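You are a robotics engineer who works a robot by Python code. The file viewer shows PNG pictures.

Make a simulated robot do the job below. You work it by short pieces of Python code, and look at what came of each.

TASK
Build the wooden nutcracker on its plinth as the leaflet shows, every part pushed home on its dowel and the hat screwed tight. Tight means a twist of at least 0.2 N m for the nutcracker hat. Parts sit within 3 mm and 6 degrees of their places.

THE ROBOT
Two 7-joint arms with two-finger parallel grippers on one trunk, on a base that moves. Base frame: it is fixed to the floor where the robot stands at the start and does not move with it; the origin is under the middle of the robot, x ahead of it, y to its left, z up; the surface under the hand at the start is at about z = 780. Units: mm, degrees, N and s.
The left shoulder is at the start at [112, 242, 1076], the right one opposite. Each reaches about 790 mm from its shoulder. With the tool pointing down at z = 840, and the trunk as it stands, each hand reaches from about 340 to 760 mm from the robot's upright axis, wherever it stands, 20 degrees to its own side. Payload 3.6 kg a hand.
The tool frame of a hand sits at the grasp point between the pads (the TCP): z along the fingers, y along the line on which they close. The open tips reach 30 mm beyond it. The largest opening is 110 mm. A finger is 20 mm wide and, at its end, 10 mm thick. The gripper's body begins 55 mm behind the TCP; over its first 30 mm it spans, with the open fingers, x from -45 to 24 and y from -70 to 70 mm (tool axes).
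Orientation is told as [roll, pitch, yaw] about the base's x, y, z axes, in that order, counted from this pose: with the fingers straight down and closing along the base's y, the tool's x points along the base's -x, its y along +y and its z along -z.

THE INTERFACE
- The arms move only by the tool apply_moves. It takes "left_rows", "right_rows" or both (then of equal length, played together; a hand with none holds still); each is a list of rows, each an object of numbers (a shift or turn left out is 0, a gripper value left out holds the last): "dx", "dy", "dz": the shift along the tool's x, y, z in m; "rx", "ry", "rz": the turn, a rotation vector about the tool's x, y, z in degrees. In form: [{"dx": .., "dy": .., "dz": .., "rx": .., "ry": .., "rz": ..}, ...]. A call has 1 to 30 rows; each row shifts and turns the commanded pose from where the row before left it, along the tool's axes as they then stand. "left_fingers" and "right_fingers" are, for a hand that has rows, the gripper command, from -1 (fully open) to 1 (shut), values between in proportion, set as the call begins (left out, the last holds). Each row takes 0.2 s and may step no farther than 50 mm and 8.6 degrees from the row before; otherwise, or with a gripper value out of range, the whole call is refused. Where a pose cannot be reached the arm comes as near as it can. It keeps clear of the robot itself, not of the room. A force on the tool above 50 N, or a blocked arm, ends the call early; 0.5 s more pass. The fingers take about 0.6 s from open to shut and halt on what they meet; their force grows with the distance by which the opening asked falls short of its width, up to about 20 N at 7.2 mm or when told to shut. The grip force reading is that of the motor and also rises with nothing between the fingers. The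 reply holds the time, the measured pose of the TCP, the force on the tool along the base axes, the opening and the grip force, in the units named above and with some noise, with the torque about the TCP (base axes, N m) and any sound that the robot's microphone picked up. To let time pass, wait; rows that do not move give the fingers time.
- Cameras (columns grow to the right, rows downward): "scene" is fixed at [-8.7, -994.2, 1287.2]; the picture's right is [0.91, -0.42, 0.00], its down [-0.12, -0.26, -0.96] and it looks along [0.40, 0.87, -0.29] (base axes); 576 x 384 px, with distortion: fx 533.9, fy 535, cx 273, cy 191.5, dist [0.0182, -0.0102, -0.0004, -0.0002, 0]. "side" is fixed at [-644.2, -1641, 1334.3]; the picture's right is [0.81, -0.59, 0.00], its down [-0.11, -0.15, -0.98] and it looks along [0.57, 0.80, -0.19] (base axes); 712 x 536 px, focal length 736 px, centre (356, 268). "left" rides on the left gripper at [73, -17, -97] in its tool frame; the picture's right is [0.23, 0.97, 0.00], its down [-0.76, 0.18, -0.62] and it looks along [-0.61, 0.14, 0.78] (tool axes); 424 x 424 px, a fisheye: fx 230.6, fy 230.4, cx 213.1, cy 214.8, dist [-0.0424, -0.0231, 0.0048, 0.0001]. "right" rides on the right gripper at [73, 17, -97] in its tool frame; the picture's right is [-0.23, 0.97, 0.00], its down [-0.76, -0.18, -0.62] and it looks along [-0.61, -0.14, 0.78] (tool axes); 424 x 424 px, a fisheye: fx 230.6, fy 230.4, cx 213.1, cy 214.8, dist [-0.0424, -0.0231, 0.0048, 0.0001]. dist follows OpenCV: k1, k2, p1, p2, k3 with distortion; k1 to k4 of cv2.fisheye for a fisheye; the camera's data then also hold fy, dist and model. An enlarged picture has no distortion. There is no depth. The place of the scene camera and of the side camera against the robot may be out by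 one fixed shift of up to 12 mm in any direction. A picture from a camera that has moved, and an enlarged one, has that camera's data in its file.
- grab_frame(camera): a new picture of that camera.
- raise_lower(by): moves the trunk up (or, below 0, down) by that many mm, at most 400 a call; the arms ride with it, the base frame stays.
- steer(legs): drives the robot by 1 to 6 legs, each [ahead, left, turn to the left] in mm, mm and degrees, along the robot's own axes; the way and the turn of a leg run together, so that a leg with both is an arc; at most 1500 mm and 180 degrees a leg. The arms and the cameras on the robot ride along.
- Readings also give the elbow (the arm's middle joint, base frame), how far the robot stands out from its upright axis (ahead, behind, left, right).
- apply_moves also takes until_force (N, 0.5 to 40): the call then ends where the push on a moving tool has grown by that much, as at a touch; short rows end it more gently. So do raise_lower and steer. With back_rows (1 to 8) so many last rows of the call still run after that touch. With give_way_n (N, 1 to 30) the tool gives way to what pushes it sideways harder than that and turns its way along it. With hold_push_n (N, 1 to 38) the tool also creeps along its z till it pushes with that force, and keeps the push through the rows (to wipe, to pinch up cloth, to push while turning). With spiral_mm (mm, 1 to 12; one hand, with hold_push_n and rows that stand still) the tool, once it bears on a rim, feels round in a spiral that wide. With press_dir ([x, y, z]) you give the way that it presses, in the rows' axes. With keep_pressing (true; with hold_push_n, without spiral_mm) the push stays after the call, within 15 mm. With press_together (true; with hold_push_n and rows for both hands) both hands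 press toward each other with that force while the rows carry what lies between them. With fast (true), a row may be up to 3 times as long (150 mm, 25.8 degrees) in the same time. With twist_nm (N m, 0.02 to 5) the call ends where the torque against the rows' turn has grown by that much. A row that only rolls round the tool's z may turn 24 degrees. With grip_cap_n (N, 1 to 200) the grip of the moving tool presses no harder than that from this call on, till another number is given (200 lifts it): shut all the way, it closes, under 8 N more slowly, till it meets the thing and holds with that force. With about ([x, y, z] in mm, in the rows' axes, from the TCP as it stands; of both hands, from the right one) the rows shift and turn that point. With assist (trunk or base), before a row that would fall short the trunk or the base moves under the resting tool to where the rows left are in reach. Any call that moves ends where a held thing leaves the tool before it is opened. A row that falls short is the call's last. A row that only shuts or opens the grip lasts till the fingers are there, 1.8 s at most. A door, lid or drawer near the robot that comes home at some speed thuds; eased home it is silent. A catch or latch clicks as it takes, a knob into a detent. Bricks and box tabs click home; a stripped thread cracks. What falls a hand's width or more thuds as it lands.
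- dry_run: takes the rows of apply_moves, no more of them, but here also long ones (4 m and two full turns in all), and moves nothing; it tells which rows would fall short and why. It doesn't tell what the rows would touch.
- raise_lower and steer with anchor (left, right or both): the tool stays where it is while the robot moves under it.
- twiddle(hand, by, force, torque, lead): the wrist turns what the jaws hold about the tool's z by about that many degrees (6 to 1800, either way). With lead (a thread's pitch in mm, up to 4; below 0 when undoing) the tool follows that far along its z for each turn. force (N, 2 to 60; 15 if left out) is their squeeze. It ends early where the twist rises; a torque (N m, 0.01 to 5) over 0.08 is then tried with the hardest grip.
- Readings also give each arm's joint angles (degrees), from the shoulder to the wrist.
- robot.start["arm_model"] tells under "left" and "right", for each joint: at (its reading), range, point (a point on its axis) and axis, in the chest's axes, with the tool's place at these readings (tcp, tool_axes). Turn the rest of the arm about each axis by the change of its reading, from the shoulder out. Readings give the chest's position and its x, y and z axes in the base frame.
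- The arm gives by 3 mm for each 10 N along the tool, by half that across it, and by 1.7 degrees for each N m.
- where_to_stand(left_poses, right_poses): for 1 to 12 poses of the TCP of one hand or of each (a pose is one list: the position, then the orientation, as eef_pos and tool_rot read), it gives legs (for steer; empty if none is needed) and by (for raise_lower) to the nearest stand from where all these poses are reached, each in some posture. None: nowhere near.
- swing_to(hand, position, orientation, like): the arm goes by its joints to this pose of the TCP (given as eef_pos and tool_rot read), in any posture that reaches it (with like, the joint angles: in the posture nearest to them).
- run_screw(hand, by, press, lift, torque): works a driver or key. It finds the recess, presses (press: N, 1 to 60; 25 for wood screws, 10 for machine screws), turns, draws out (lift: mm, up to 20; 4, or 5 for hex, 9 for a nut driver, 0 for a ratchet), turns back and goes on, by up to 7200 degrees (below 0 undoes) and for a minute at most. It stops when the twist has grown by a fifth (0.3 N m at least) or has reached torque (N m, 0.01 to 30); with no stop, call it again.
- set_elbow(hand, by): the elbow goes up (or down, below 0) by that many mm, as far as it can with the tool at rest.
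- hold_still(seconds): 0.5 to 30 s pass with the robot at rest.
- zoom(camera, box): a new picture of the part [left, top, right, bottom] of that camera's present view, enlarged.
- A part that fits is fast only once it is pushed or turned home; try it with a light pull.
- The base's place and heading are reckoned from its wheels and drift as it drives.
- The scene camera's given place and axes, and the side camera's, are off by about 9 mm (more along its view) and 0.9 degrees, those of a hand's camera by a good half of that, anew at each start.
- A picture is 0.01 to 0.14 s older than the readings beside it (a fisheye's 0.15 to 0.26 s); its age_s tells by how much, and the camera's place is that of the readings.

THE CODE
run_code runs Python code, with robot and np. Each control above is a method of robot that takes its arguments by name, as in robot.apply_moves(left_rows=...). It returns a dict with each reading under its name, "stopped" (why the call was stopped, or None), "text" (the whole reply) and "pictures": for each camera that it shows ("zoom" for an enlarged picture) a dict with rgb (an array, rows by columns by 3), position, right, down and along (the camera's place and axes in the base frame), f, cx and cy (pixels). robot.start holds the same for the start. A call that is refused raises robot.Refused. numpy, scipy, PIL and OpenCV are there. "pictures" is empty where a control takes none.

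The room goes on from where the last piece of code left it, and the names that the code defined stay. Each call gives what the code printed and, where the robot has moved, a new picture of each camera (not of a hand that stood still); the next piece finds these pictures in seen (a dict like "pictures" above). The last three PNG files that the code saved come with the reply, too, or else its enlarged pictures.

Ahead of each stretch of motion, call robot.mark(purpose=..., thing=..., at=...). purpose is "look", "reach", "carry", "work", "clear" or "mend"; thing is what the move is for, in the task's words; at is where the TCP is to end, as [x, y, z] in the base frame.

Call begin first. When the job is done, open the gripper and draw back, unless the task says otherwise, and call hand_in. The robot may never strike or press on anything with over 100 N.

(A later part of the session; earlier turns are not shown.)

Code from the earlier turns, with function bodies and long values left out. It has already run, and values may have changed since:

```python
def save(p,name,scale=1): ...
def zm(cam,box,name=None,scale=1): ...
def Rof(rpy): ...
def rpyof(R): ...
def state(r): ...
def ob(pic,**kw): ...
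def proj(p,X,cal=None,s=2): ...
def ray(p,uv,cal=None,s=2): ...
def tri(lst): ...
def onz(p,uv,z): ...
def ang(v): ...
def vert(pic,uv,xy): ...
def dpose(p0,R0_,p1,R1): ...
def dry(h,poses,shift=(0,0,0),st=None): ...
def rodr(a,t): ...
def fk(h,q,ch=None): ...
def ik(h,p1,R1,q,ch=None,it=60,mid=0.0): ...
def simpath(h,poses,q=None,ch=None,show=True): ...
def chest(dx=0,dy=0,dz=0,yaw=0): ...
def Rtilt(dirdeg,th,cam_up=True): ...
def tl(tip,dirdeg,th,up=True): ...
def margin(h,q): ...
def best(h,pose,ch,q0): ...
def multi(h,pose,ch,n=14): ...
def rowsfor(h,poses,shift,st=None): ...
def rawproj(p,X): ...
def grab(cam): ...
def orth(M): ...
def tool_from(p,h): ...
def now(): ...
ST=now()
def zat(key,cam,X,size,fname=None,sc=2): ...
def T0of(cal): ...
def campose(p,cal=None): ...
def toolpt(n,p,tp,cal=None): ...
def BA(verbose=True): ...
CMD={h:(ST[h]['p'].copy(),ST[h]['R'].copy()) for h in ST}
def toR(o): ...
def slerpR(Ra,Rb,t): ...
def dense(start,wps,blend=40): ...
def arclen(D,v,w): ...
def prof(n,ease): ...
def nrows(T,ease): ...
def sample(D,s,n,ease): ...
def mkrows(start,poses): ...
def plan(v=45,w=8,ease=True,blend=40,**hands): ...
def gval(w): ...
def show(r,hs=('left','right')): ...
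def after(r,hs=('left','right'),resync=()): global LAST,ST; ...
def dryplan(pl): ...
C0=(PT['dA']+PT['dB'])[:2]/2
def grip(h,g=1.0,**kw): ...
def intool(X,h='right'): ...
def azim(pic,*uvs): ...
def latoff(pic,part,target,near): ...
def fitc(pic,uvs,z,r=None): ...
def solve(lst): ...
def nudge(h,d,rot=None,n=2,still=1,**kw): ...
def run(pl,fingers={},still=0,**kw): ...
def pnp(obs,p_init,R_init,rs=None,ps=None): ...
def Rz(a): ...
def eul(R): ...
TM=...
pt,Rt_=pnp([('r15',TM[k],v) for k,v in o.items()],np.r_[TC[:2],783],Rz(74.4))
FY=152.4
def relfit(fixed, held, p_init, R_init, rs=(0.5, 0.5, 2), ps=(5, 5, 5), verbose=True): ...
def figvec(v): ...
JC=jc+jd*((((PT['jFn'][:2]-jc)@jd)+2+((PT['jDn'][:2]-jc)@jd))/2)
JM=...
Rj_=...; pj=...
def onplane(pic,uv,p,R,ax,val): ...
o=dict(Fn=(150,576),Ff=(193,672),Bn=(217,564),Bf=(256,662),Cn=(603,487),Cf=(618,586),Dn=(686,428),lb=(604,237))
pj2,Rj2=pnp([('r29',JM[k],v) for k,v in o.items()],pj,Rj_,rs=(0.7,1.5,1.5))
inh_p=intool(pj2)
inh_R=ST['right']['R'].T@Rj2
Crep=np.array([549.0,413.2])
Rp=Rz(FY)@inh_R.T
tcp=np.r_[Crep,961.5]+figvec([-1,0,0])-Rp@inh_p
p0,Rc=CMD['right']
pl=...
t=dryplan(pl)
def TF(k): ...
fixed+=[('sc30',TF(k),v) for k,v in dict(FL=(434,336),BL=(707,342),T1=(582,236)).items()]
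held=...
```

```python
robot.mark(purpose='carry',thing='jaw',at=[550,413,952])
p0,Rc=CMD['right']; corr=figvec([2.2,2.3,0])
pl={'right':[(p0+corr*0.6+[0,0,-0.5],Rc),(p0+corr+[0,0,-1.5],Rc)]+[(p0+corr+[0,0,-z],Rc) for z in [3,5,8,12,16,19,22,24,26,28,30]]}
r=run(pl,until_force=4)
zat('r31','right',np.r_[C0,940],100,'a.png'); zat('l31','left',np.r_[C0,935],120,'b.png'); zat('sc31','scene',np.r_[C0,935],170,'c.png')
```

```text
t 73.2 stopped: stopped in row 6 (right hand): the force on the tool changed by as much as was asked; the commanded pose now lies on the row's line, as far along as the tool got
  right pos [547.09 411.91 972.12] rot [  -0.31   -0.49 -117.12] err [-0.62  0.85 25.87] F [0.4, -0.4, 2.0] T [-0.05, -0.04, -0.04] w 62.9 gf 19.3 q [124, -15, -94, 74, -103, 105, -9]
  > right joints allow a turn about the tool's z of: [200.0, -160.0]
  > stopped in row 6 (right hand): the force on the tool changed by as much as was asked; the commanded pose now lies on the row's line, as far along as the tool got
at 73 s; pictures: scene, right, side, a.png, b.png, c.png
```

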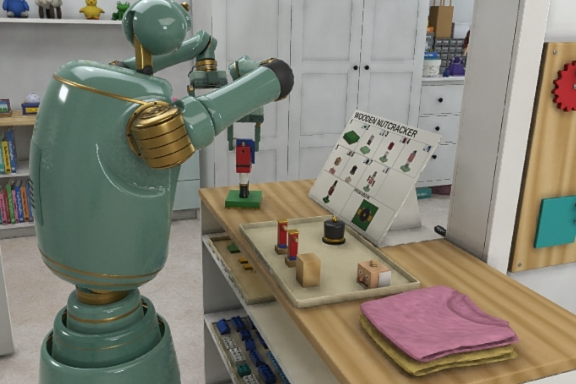

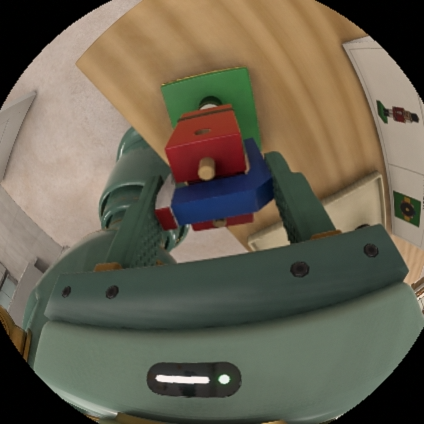

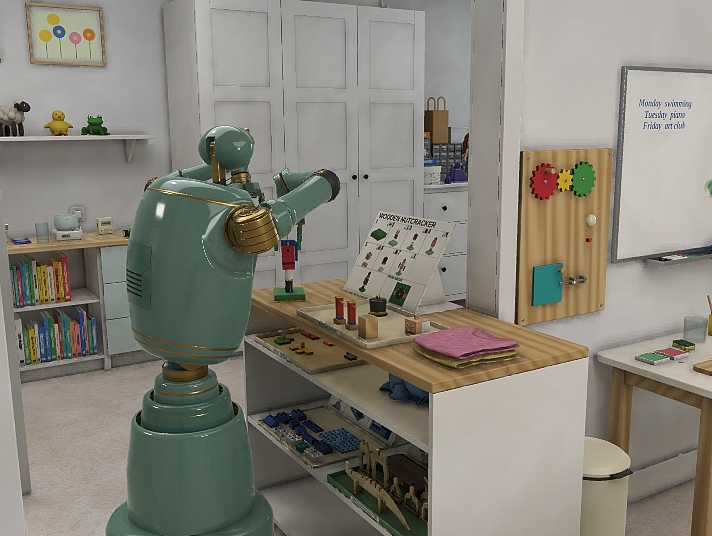

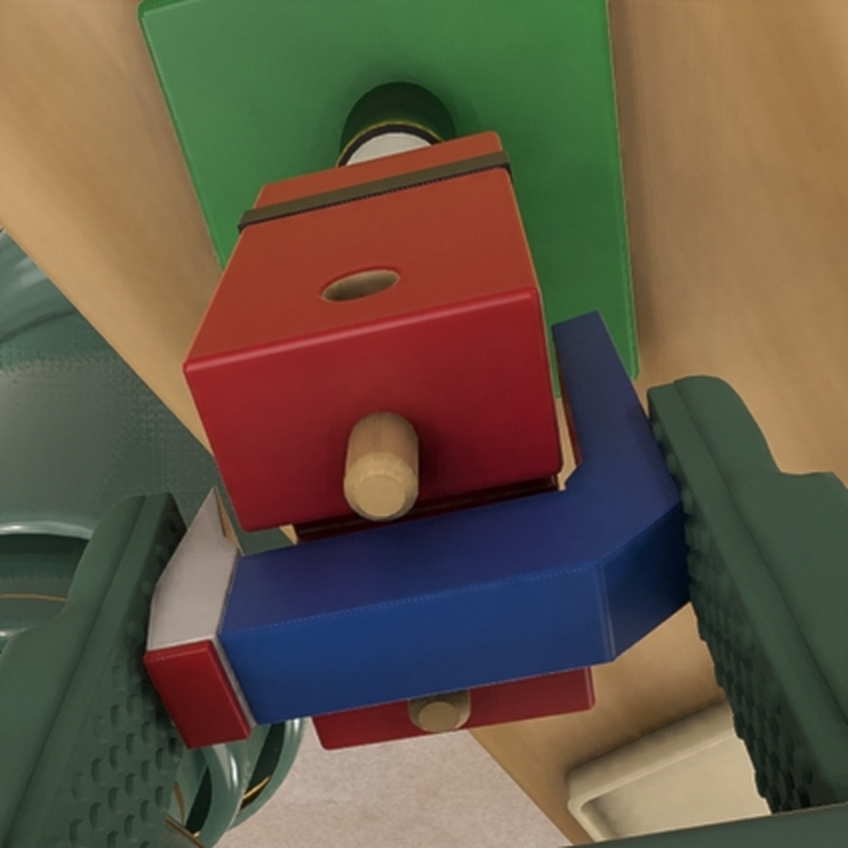

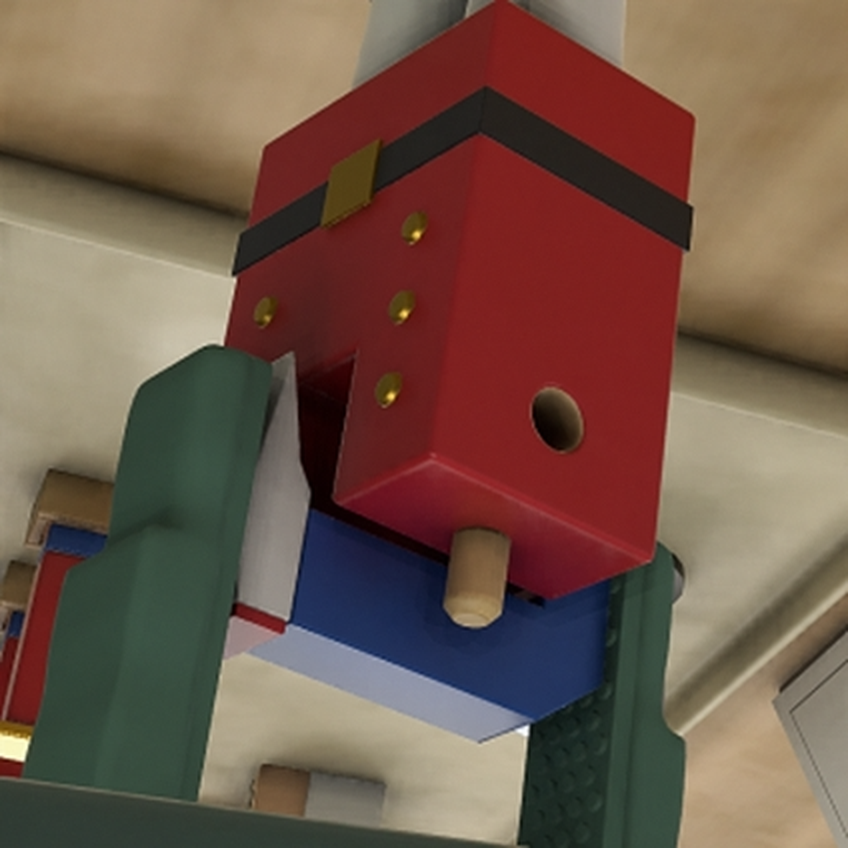

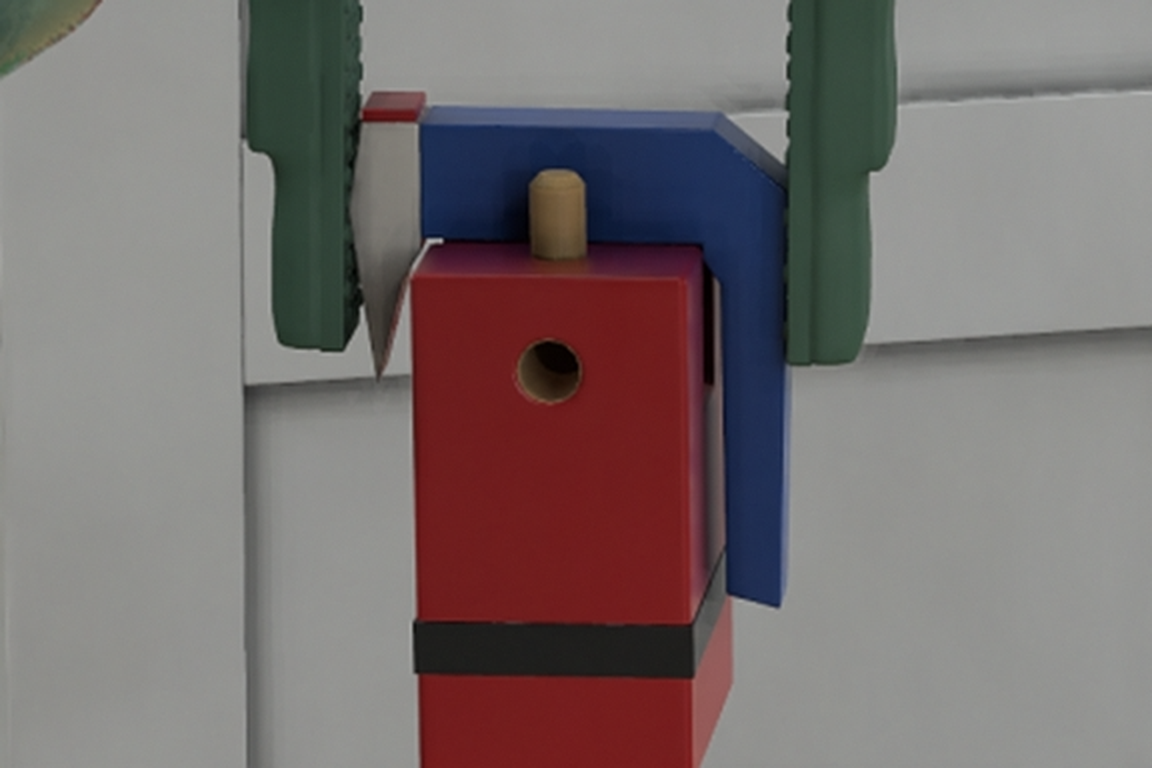

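```python
fixed=[('r31',TF(k),v) for k,v in dict(FR=(183,365),BR=(539,286),T2=(381,498),T1=(438,716),BL=(594,706),FL=(325,751)).items()]
fixed+=[('l31',TF(k),v) for k,v in dict(FR=(432,454),BR=(655,557),T2=(471,616)).items()]
fixed+=[('sc31',TF(k),v) for k,v in dict(FL=(412,278),BL=(685,279),T1=(557,173)).items()]
held=[('r31',JM[k],v) for k,v in dict(Fn=(144,653),Ff=(189,749),Bn=(211,640),Bf=(251,738),Cn=(598,564),Cf=(613,662),Dn=(682,504)).items()]
held+=[('l31',JM[k],v) for k,v in dict(Cn=(531,722),Cf=(480,742),Bn=(284,632)).items()]
held+=[('sc31',JM[k],v) for k,v in dict(Ff=(362,108),Bf=(419,108),Fn=(371,92),Bn=(426,92),Cf=(715,130),Cn=(721,112),Df=(784,191)).items()]
pr_,Rr_=relfit(fixed,held,np.array([0,0,152.]),np.eye(3),rs=(1,1,2))
robot.mark(purpose='mend',thing='jaw',at=[550,413,973])
r=nudge('right',figvec([-(pr_[0]+1.0)*0.9,-pr_[1]*0.9,1.5]),n=3,still=1)
zat('r32','right',np.r_[C0,940],100,'a.png'); zat('l32','left',np.r_[C0,935],120,'b.png'); zat('sc32','scene',np.r_[C0,935],170,'c.png')
```

```text
res [-0.7  1.1 -2.   1.7  0.2 -3.2  1.5 -2.   0.8  0.6  0.  -0.1 -1.5 -0.2 -0.6  0.9 -0.3 -0.5  0.1 -3.1  0.8  0.4  1.2  1.7  1.   1.9 -0.5 -1.6 -0.5  2.6 -1.4
 -1.2  0.6 -0.3 -0.5  1.3  1.6 -1.1  4.5 -1.4 -2.1  1.4  0.  -0.4 -0.1 -0.2 -3.2  0.6  1.3 -0.4 -0.7  0.3 -1.6 -1.  -0.1 -0.1  2.2  2. ]
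pos (front,left,up) [  0.54   1.77 150.95] +- [0.09 0.2  0.12] rot [ 1.57 -0.03  0.18] +- [0.47 0.18 0.21]
   left [-0.34  2.4  -1.56  0.04  0.05  0.11]
   right [ 2.33  1.36 -1.14  0.06 -0.    0.26]
   scene [-0.29 -0.94 -0.8   0.    0.12  0.01]
t 74.1 stopped: None
  right pos [550.14 412.21 972.17] rot [  -0.37   -0.58 -117.1 ] err [ 0.46  0.37 -1.6 ] F [0.0, 0.1, -0.5] T [-0.02, 0.0, -0.01] w 62.9 gf 19.7 q [124, -15, -94, 73, -103, 105, -10]
  > right joints allow a turn about the tool's z of: [200.0, -160.0]
  moved [3.05 0.29 0.04] reading [551.2, 413.3, 972.4] chest [210.4, 259.7, 1082.0]
at 74 s; pictures: scene, side, a.png, b.png, c.png
```

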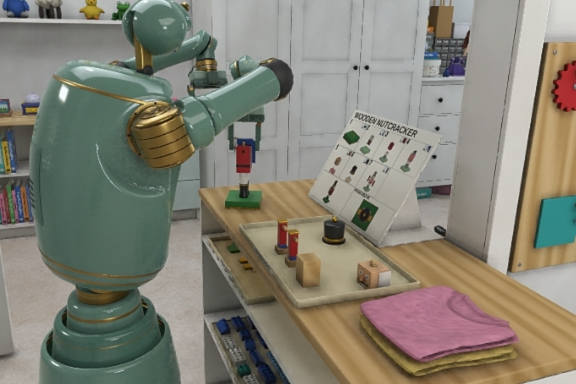

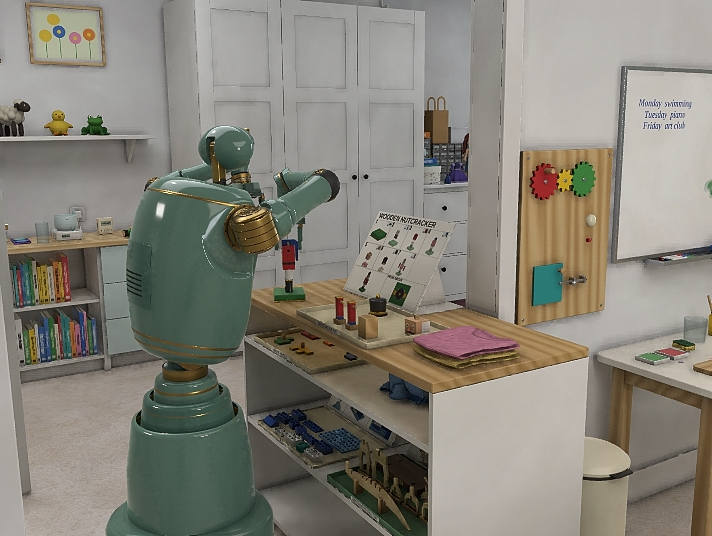

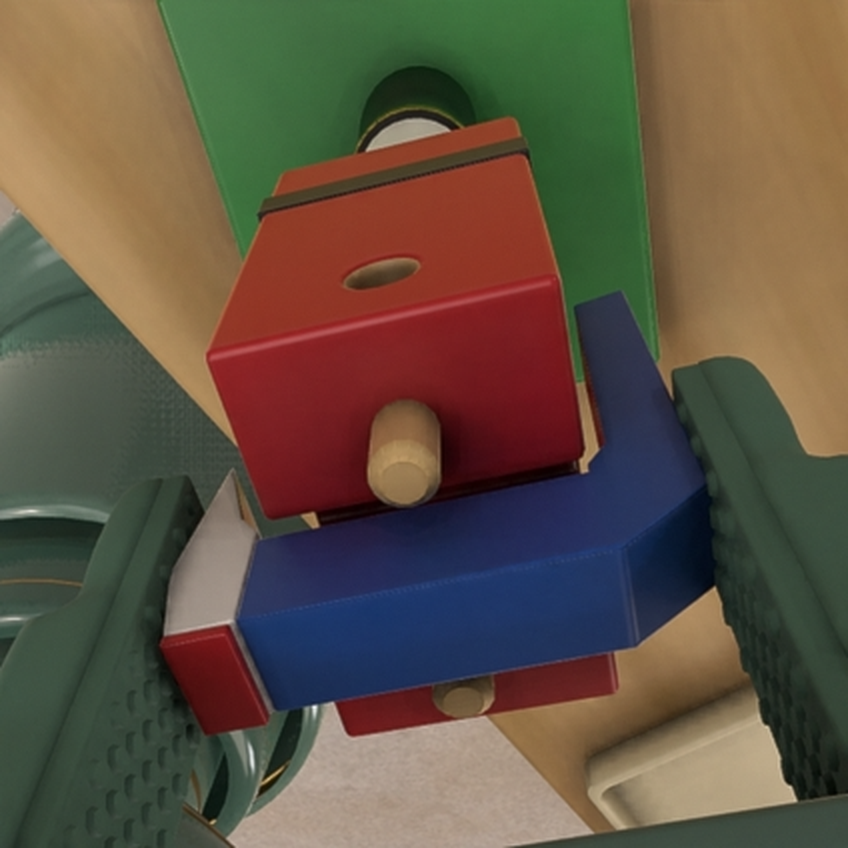

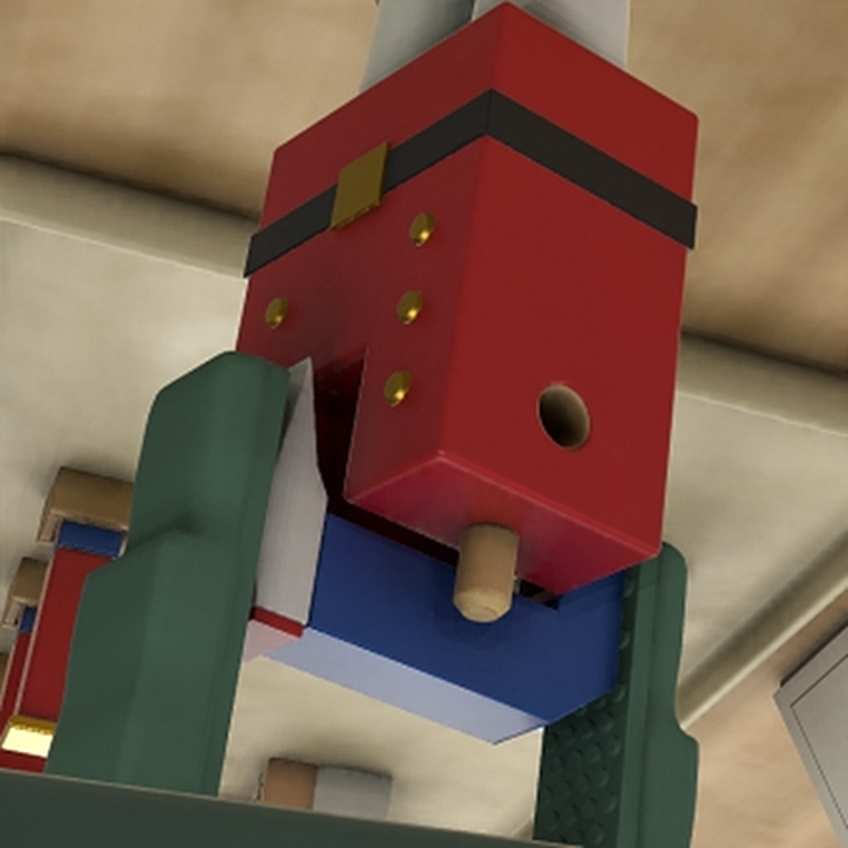

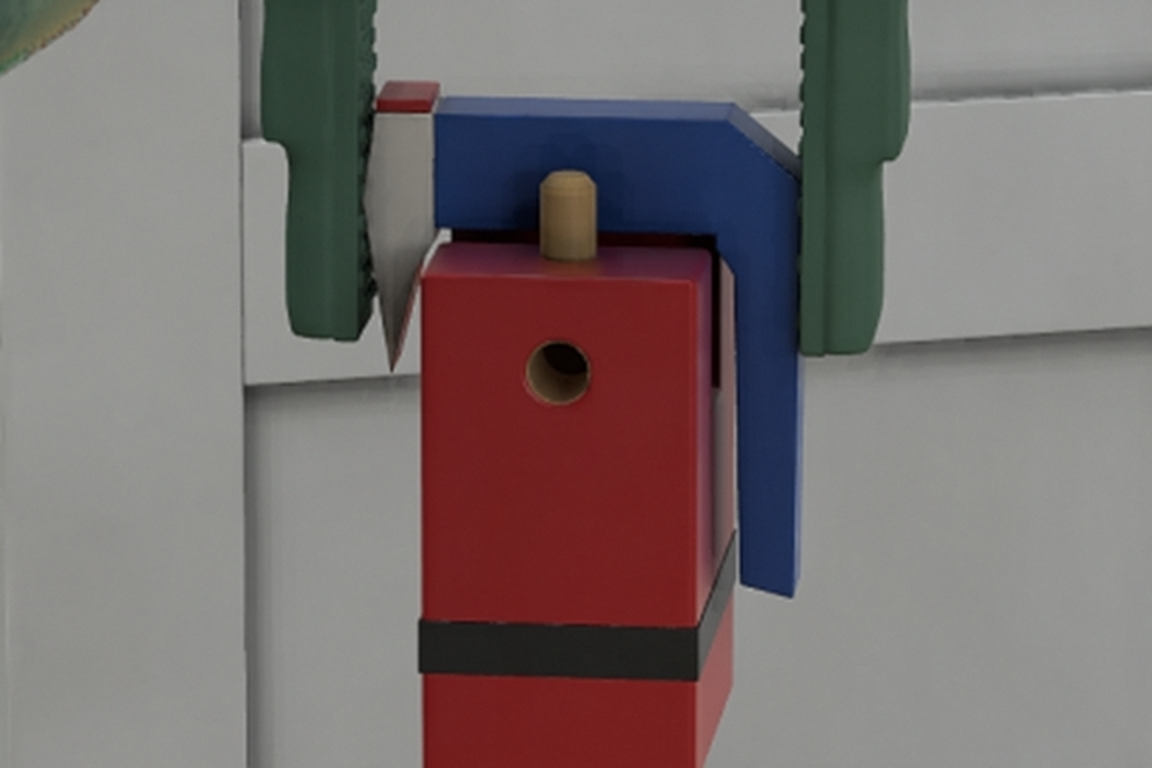

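```python
fixed=[('r32',TF(k),v) for k,v in dict(FR=(207,355),BR=(558,274),T2=(404,483),T1=(462,700),BL=(619,692),FL=(349,737),bFR=(282,172),bBR=(515,117)).items()]
fixed+=[('l32',TF(k),v) for k,v in dict(FR=(440,452),BR=(661,553),T2=(481,610),bFL=(274,150),bBR=(697,117)).items()]
fixed+=[('sc32',TF(k),v) for k,v in dict(FL=(421,277),BL=(696,282),T1=(568,174)).items()]
held=[('r32',JM[k],v) for k,v in dict(Fn=(161,638),Ff=(206,735),Bn=(230,625),Bf=(270,724),Cn=(622,547),Cf=(637,646),Dn=(706,487)).items()]
held+=[('l32',JM[k],v) for k,v in dict(Cn=(547,723),Cf=(495,743),Bn=(301,637)).items()]
held+=[('sc32',JM[k],v) for k,v in dict(Ff=(376,98),Bf=(433,98),Fn=(385,82),Bn=(440,82),Cf=(728,120),Cn=(734,102),Df=(797,181)).items()]
pr_,Rr_=relfit(fixed,held,np.array([0,0,152.]),np.eye(3),rs=(0.3,1,2))
```

```text
res [-1.2 -0.2 -0.5  1.5 -0.1 -1.9  0.7 -0.9 -0.6  0.2 -0.7 -0.4  0.3  1.  -0.2 -0.2 -0.5  0.1 -0.9  0.9 -0.8  0.3 -0.5 -0.3  0.9 -0.5  1.4 -1.7  0.8 -0.4  1.3
  2.   1.3  2.3  0.5 -2.1 -0.9  2.9 -1.2 -1.7  0.5  0.2 -0.5  1.3  2.3 -2.1  3.3 -0.7 -2.1  0.9  0.7 -0.9 -0.5  0.  -3.6  0.8  1.  -1.2 -1.1 -0.4 -1.6 -0.6
 -0.  -0.7  2.2  2.3]
pos (front,left,up) [  0.38   0.03 152.43] +- [0.09 0.16 0.12] rot [ 0.47 -0.    0.14] +- [0.26 0.18 0.2 ]
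   left [-0.58  3.72 -0.23  0.11 -0.03 -0.03]
   right [0.27 2.14 0.34 0.05 0.05 0.1 ]
   scene [-1.82 -0.67 -0.47  0.04  0.01  0.09]
at 74 s; pictures: none, as the robot has not moved
```

```python
robot.mark(purpose='carry',thing='jaw',at=[550,413,952])
p0,Rc=CMD['right']
pl={'right':[(p0+[0,0,-z],Rc) for z in [2,4,7,11,15,18,20,22,24,26,28]]}
r=run(pl,until_force=5)
zat('r33','right',np.r_[C0,940],100,'a.png'); zat('l33','left',np.r_[C0,935],120,'b.png'); zat('sc33','scene',np.r_[C0,935],170,'c.png')
```

```text
t 75.3 stopped: stopped in row 3 (right hand): the force on the tool changed by as much as was asked; the commanded pose now lies on the row's line, as far along as the tool got
  right pos [551.68 413.56 971.81] rot [  -0.43   -0.53 -117.02] err [ 2.    1.72 26.05] F [-0.3, -0.7, 1.8] T [0.02, 0.01, 0.01] w 62.9 gf 19.6 q [124, -15, -94, 73, -103, 105, -10]
  > right joints allow a turn about the tool's z of: [200.0, -160.0]
  > stopped in row 3 (right hand): the force on the tool changed by as much as was asked; the commanded pose now lies on the row's line, as far along as the tool got
at 75 s; pictures: scene, side, a.png, b.png, c.png
```

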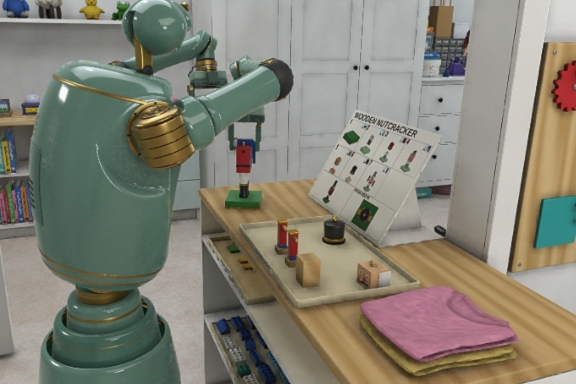

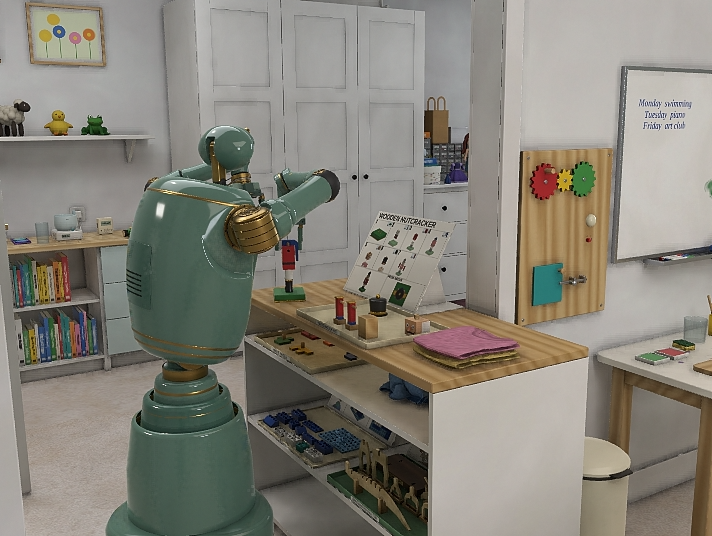

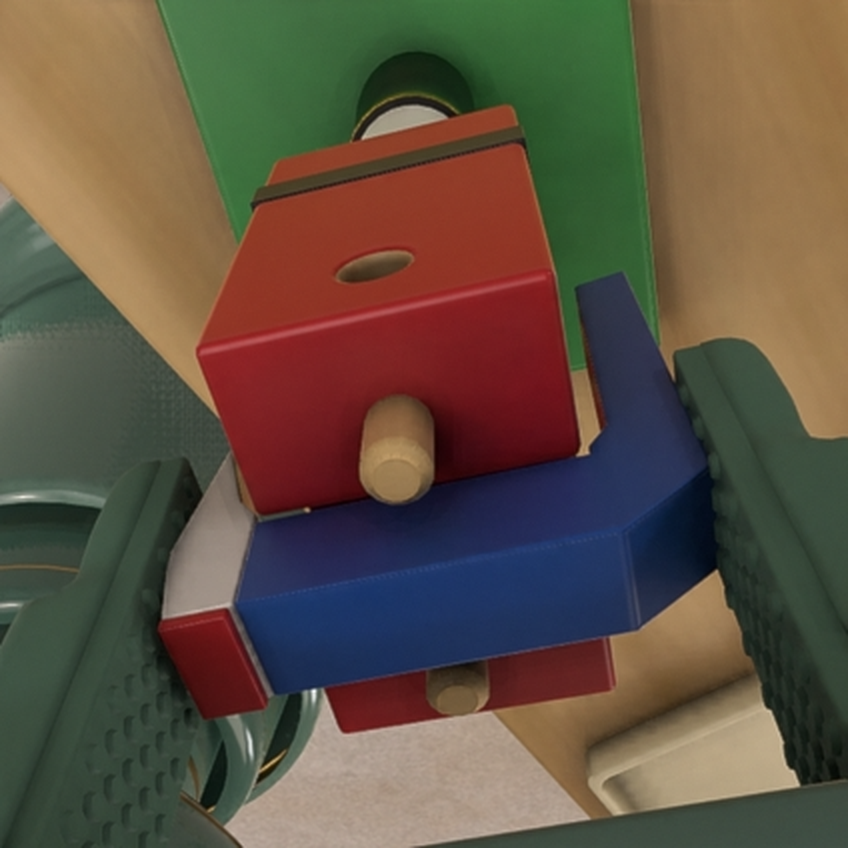

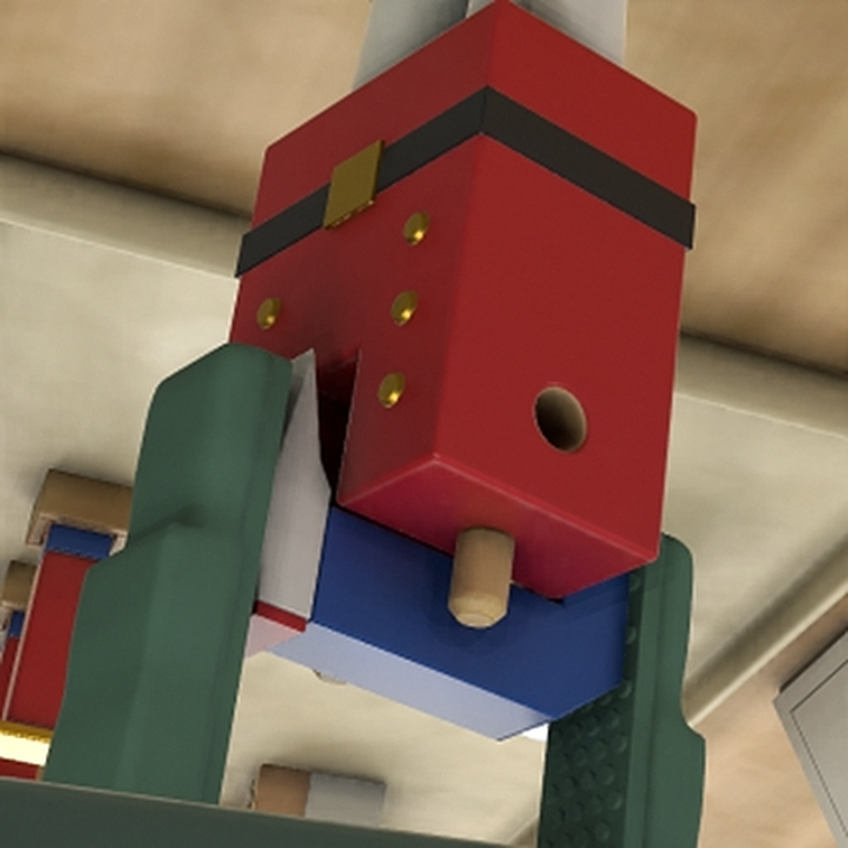

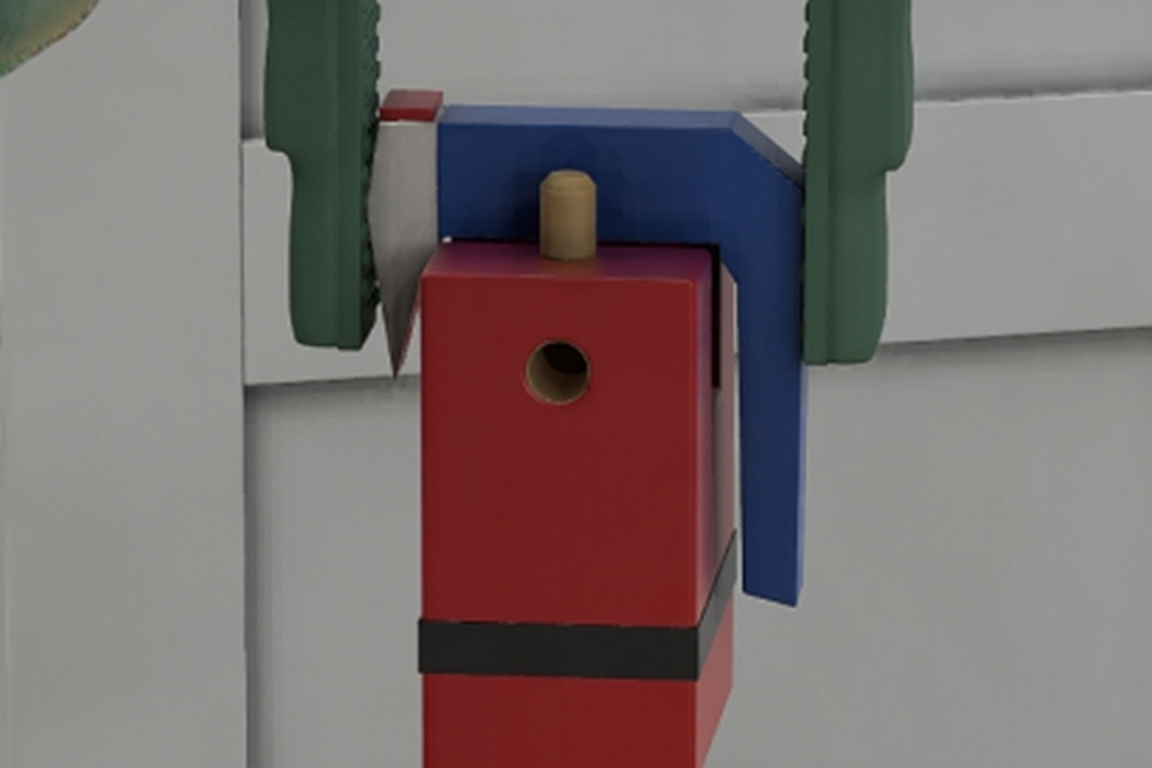

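```python
robot.mark(purpose='mend',thing='jaw',at=[550,413,970])
print(CMD['right'][0])
r=nudge('right',figvec([0,1.4,-0.3]),n=3,still=2)
zat('r34','right',np.r_[C0,940],100,'a.png'); zat('sc34','scene',np.r_[C0,935],170,'c.png')
```

```text
[549.68 411.84 971.46]
t 76.3 stopped: None
  right pos [549.91 410.77 971.96] rot [  -0.46   -0.63 -117.06] err [0.88 0.17 0.8 ] F [-0.4, 0.1, 0.6] T [0.02, 0.01, 0.0] w 62.9 gf 20.1 q [124, -15, -94, 74, -103, 105, -9]
  > right joints allow a turn about the tool's z of: [200.0, -160.0]
  moved [-1.77 -2.79  0.14] reading [550.3, 411.3, 970.9] chest [210.5, 259.7, 1082.0]
at 76 s; pictures: scene, side, a.png, c.png
```

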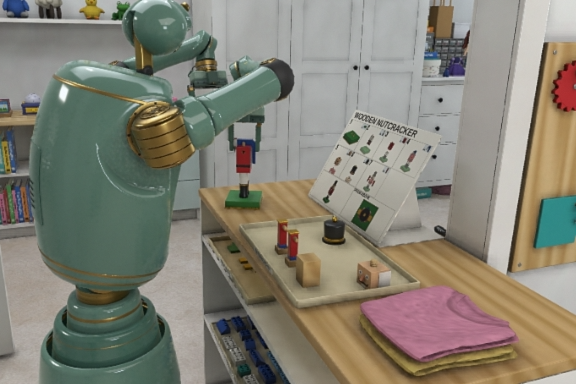

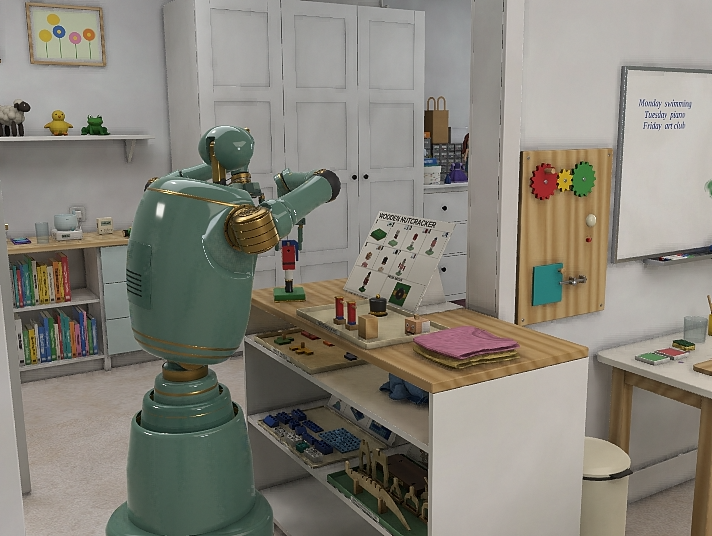

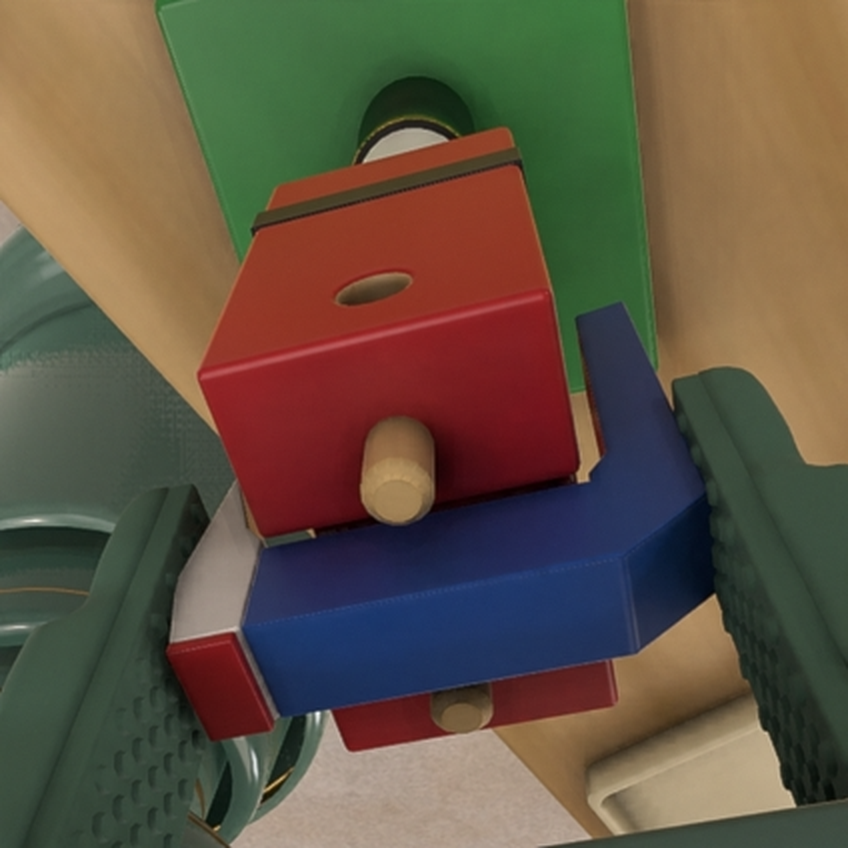

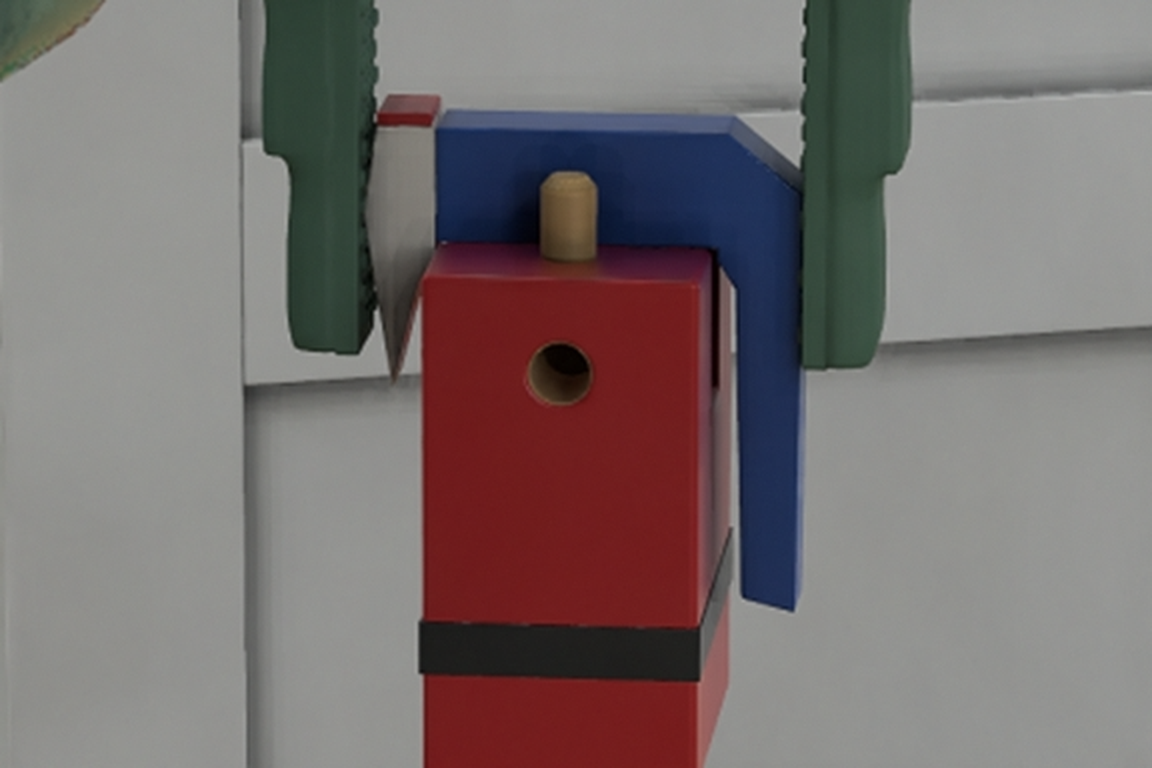

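```python
robot.mark(purpose='carry',thing='jaw',at=[550,412,952])
r=nudge('right',[0,0,-3.0],n=2,still=0)
if r['right_ft_force'][2]<2.5:
    p0,Rc=CMD['right']
    pl={'right':[(p0+[0,0,-z],Rc) for z in [4,8,12,15,17,19,21,23,25]]}
    r=run(pl,until_force=6)
zat('r35','right',np.r_[C0,940],100,'a.png'); zat('l35','left',np.r_[C0,935],120,'b.png'); zat('sc35','scene',np.r_[C0,935],170,'c.png')
```

```text
t 77.2 stopped: None
  right pos [548.2  411.01 966.23] rot [  -0.42   -0.54 -117.  ] err [-0.83  0.42 -1.93] F [0.7, 0.4, 1.0] T [-0.02, 0.02, 0.0] w 62.9 gf 19.2 q [123, -15, -95, 74, -103, 105, -9]
  > right joints allow a turn about the tool's z of: [200.0, -160.0]
  moved [-1.71  0.25 -5.73] reading [551.1, 410.9, 968.2] chest [210.5, 259.7, 1082.0]
t 79.8 stopped: stopped in row 9 (right hand): the force on the tool changed by as much as was asked; the commanded pose now lies on the row's line, as far along as the tool got
  right pos [548.98 411.59 948.14] rot [  -0.34   -0.49 -117.18] err [-0.05  0.99  4.98] F [1.2, 1.4, -0.1] T [0.02, 0.04, -0.01] w 62.9 gf 19.4 q [121, -15, -96, 75, -104, 102, -7]
  > right joints allow a turn about the tool's z of: [200.0, -160.0]
  > stopped in row 9 (right hand): the force on the tool changed by as much as was asked; the commanded pose now lies on the row's line, as far along as the tool got
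at 80 s; pictures: scene, right, side, a.png, b.png, c.png
```

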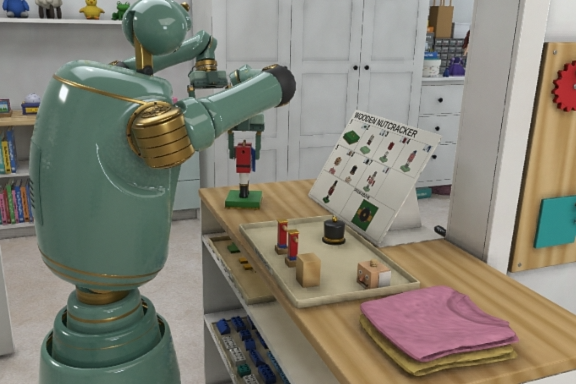

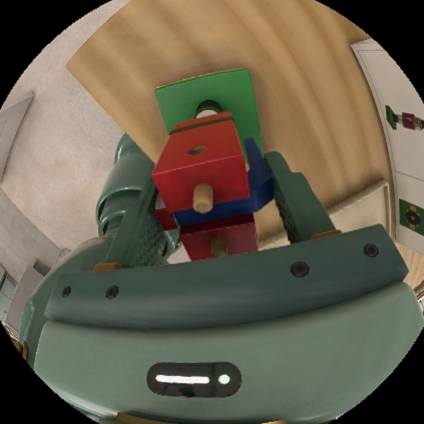

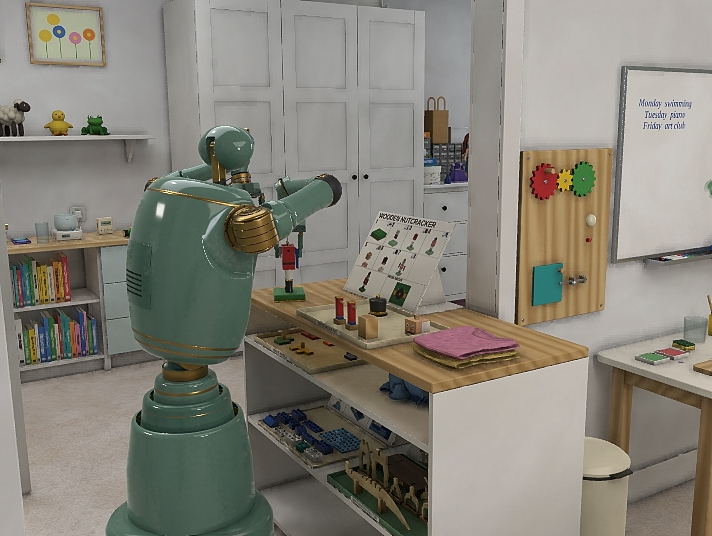

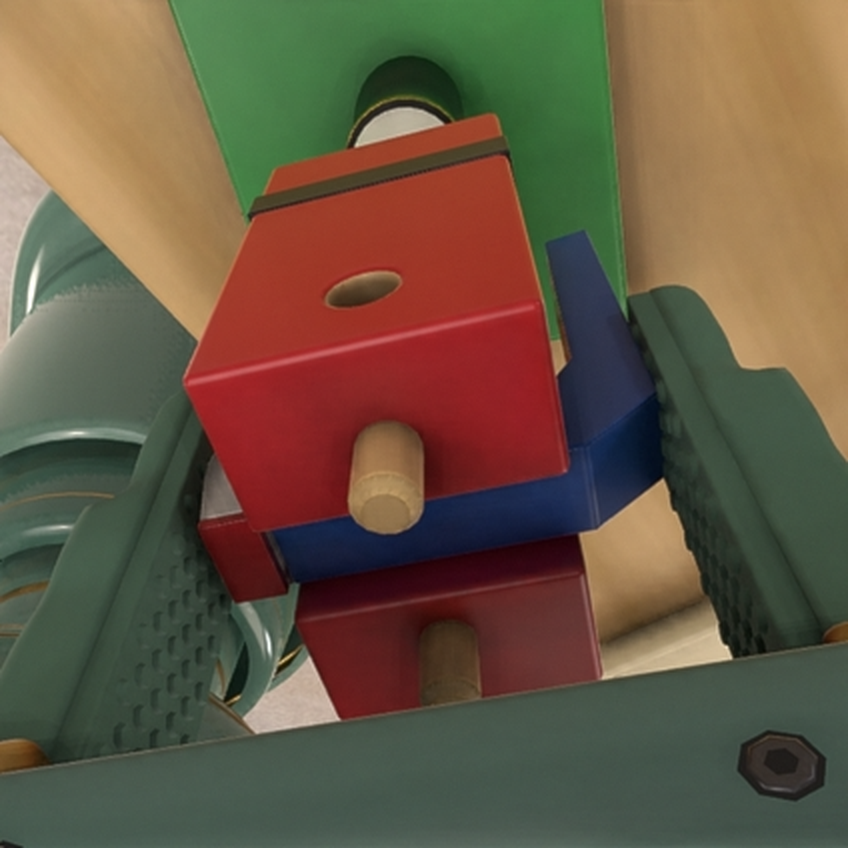

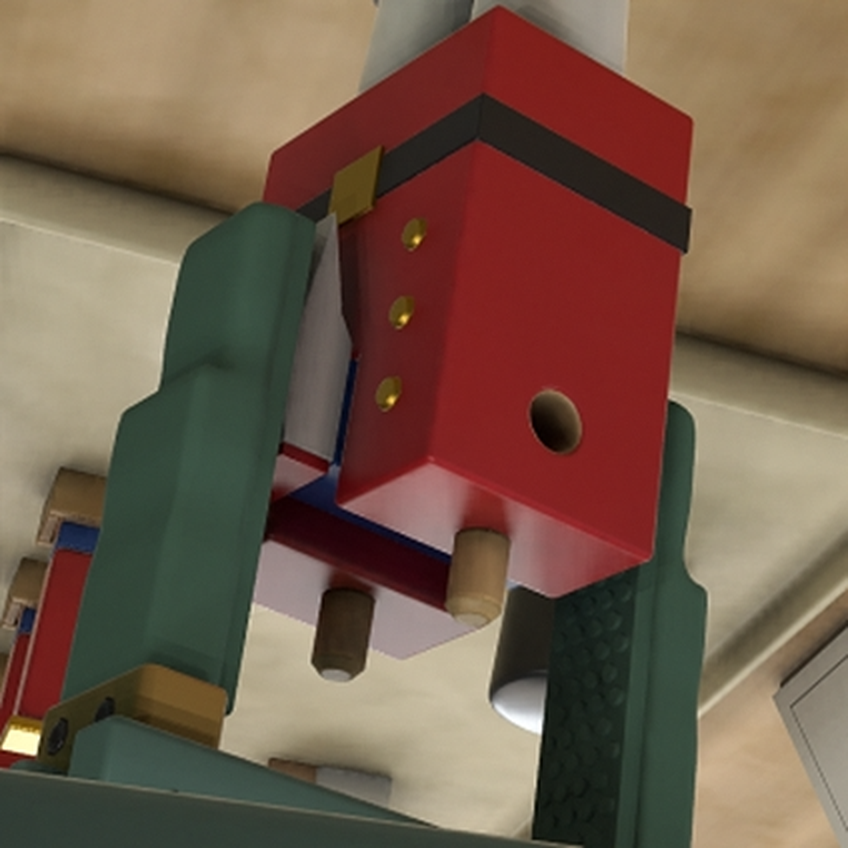

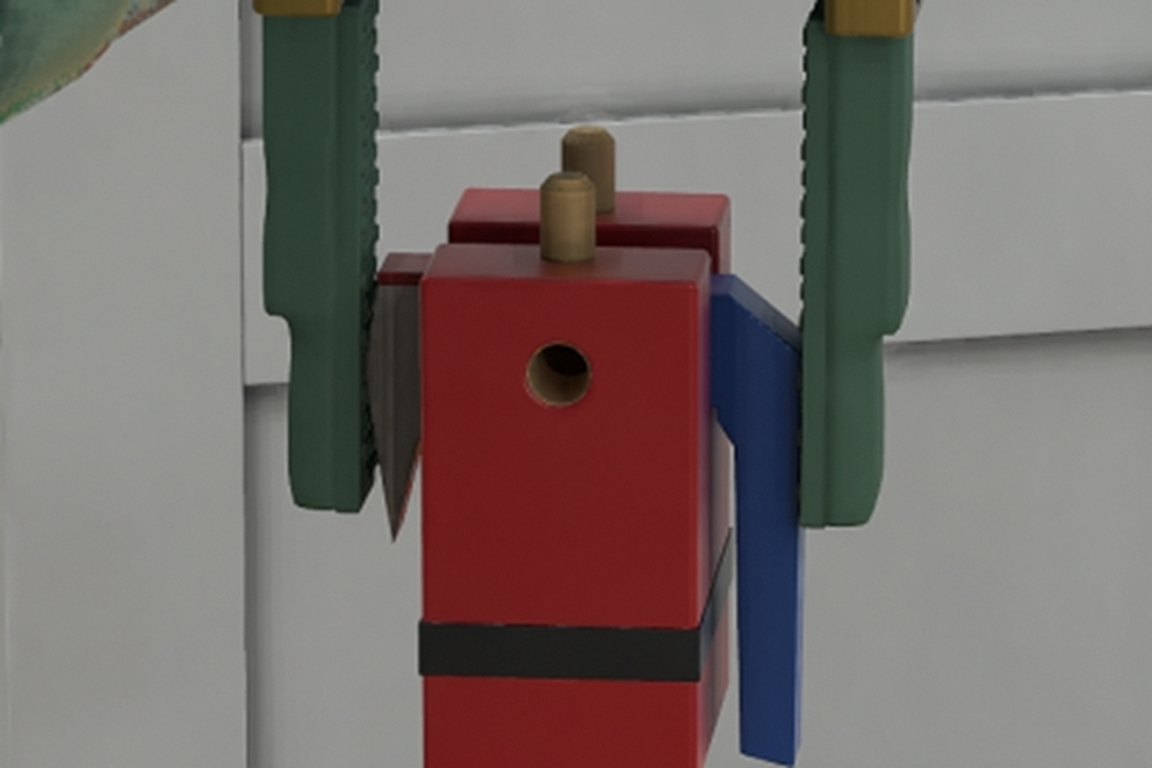

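```python
print('slot floor',onplane('r15',(312,323),pt,Rt_,0,20),onplane('r15',(449,292),pt,Rt_,0,20),onplane('r15',(397,607),pt,Rt_,0,-20))
robot.mark(purpose='work',thing='jaw',at=[549,412,948])
p0,Rc=CMD['right']
r=run({'right':[(p0+[0,0,-z],Rc) for z in [3,5,7,9,11,13]]},until_force=14)
zat('sc36','scene',np.r_[C0,935],170,'c.png')
```

```text
slot floor [20.    7.19 51.9 ] [20.   -7.65 51.7 ] [-20.     7.5   51.15]
t 81.1 stopped: stopped in row 4 (right hand): the force on the tool changed by as much as was asked; the commanded pose now lies on the row's line, as far along as the tool got
  right pos [549.21 411.56 947.82] rot [  -0.29   -0.41 -117.18] err [ 0.18  0.97 13.25] F [0.6, 1.4, 1.1] T [0.06, 0.0, -0.03] w 62.9 gf 19.5 q [121, -15, -96, 75, -104, 102, -7]
  > right joints allow a turn about the tool's z of: [200.0, -160.0]
  > stopped in row 4 (right hand): the force on the tool changed by as much as was asked; the commanded pose now lies on the row's line, as far along as the tool got
at 81 s; pictures: scene, side, c.png
```

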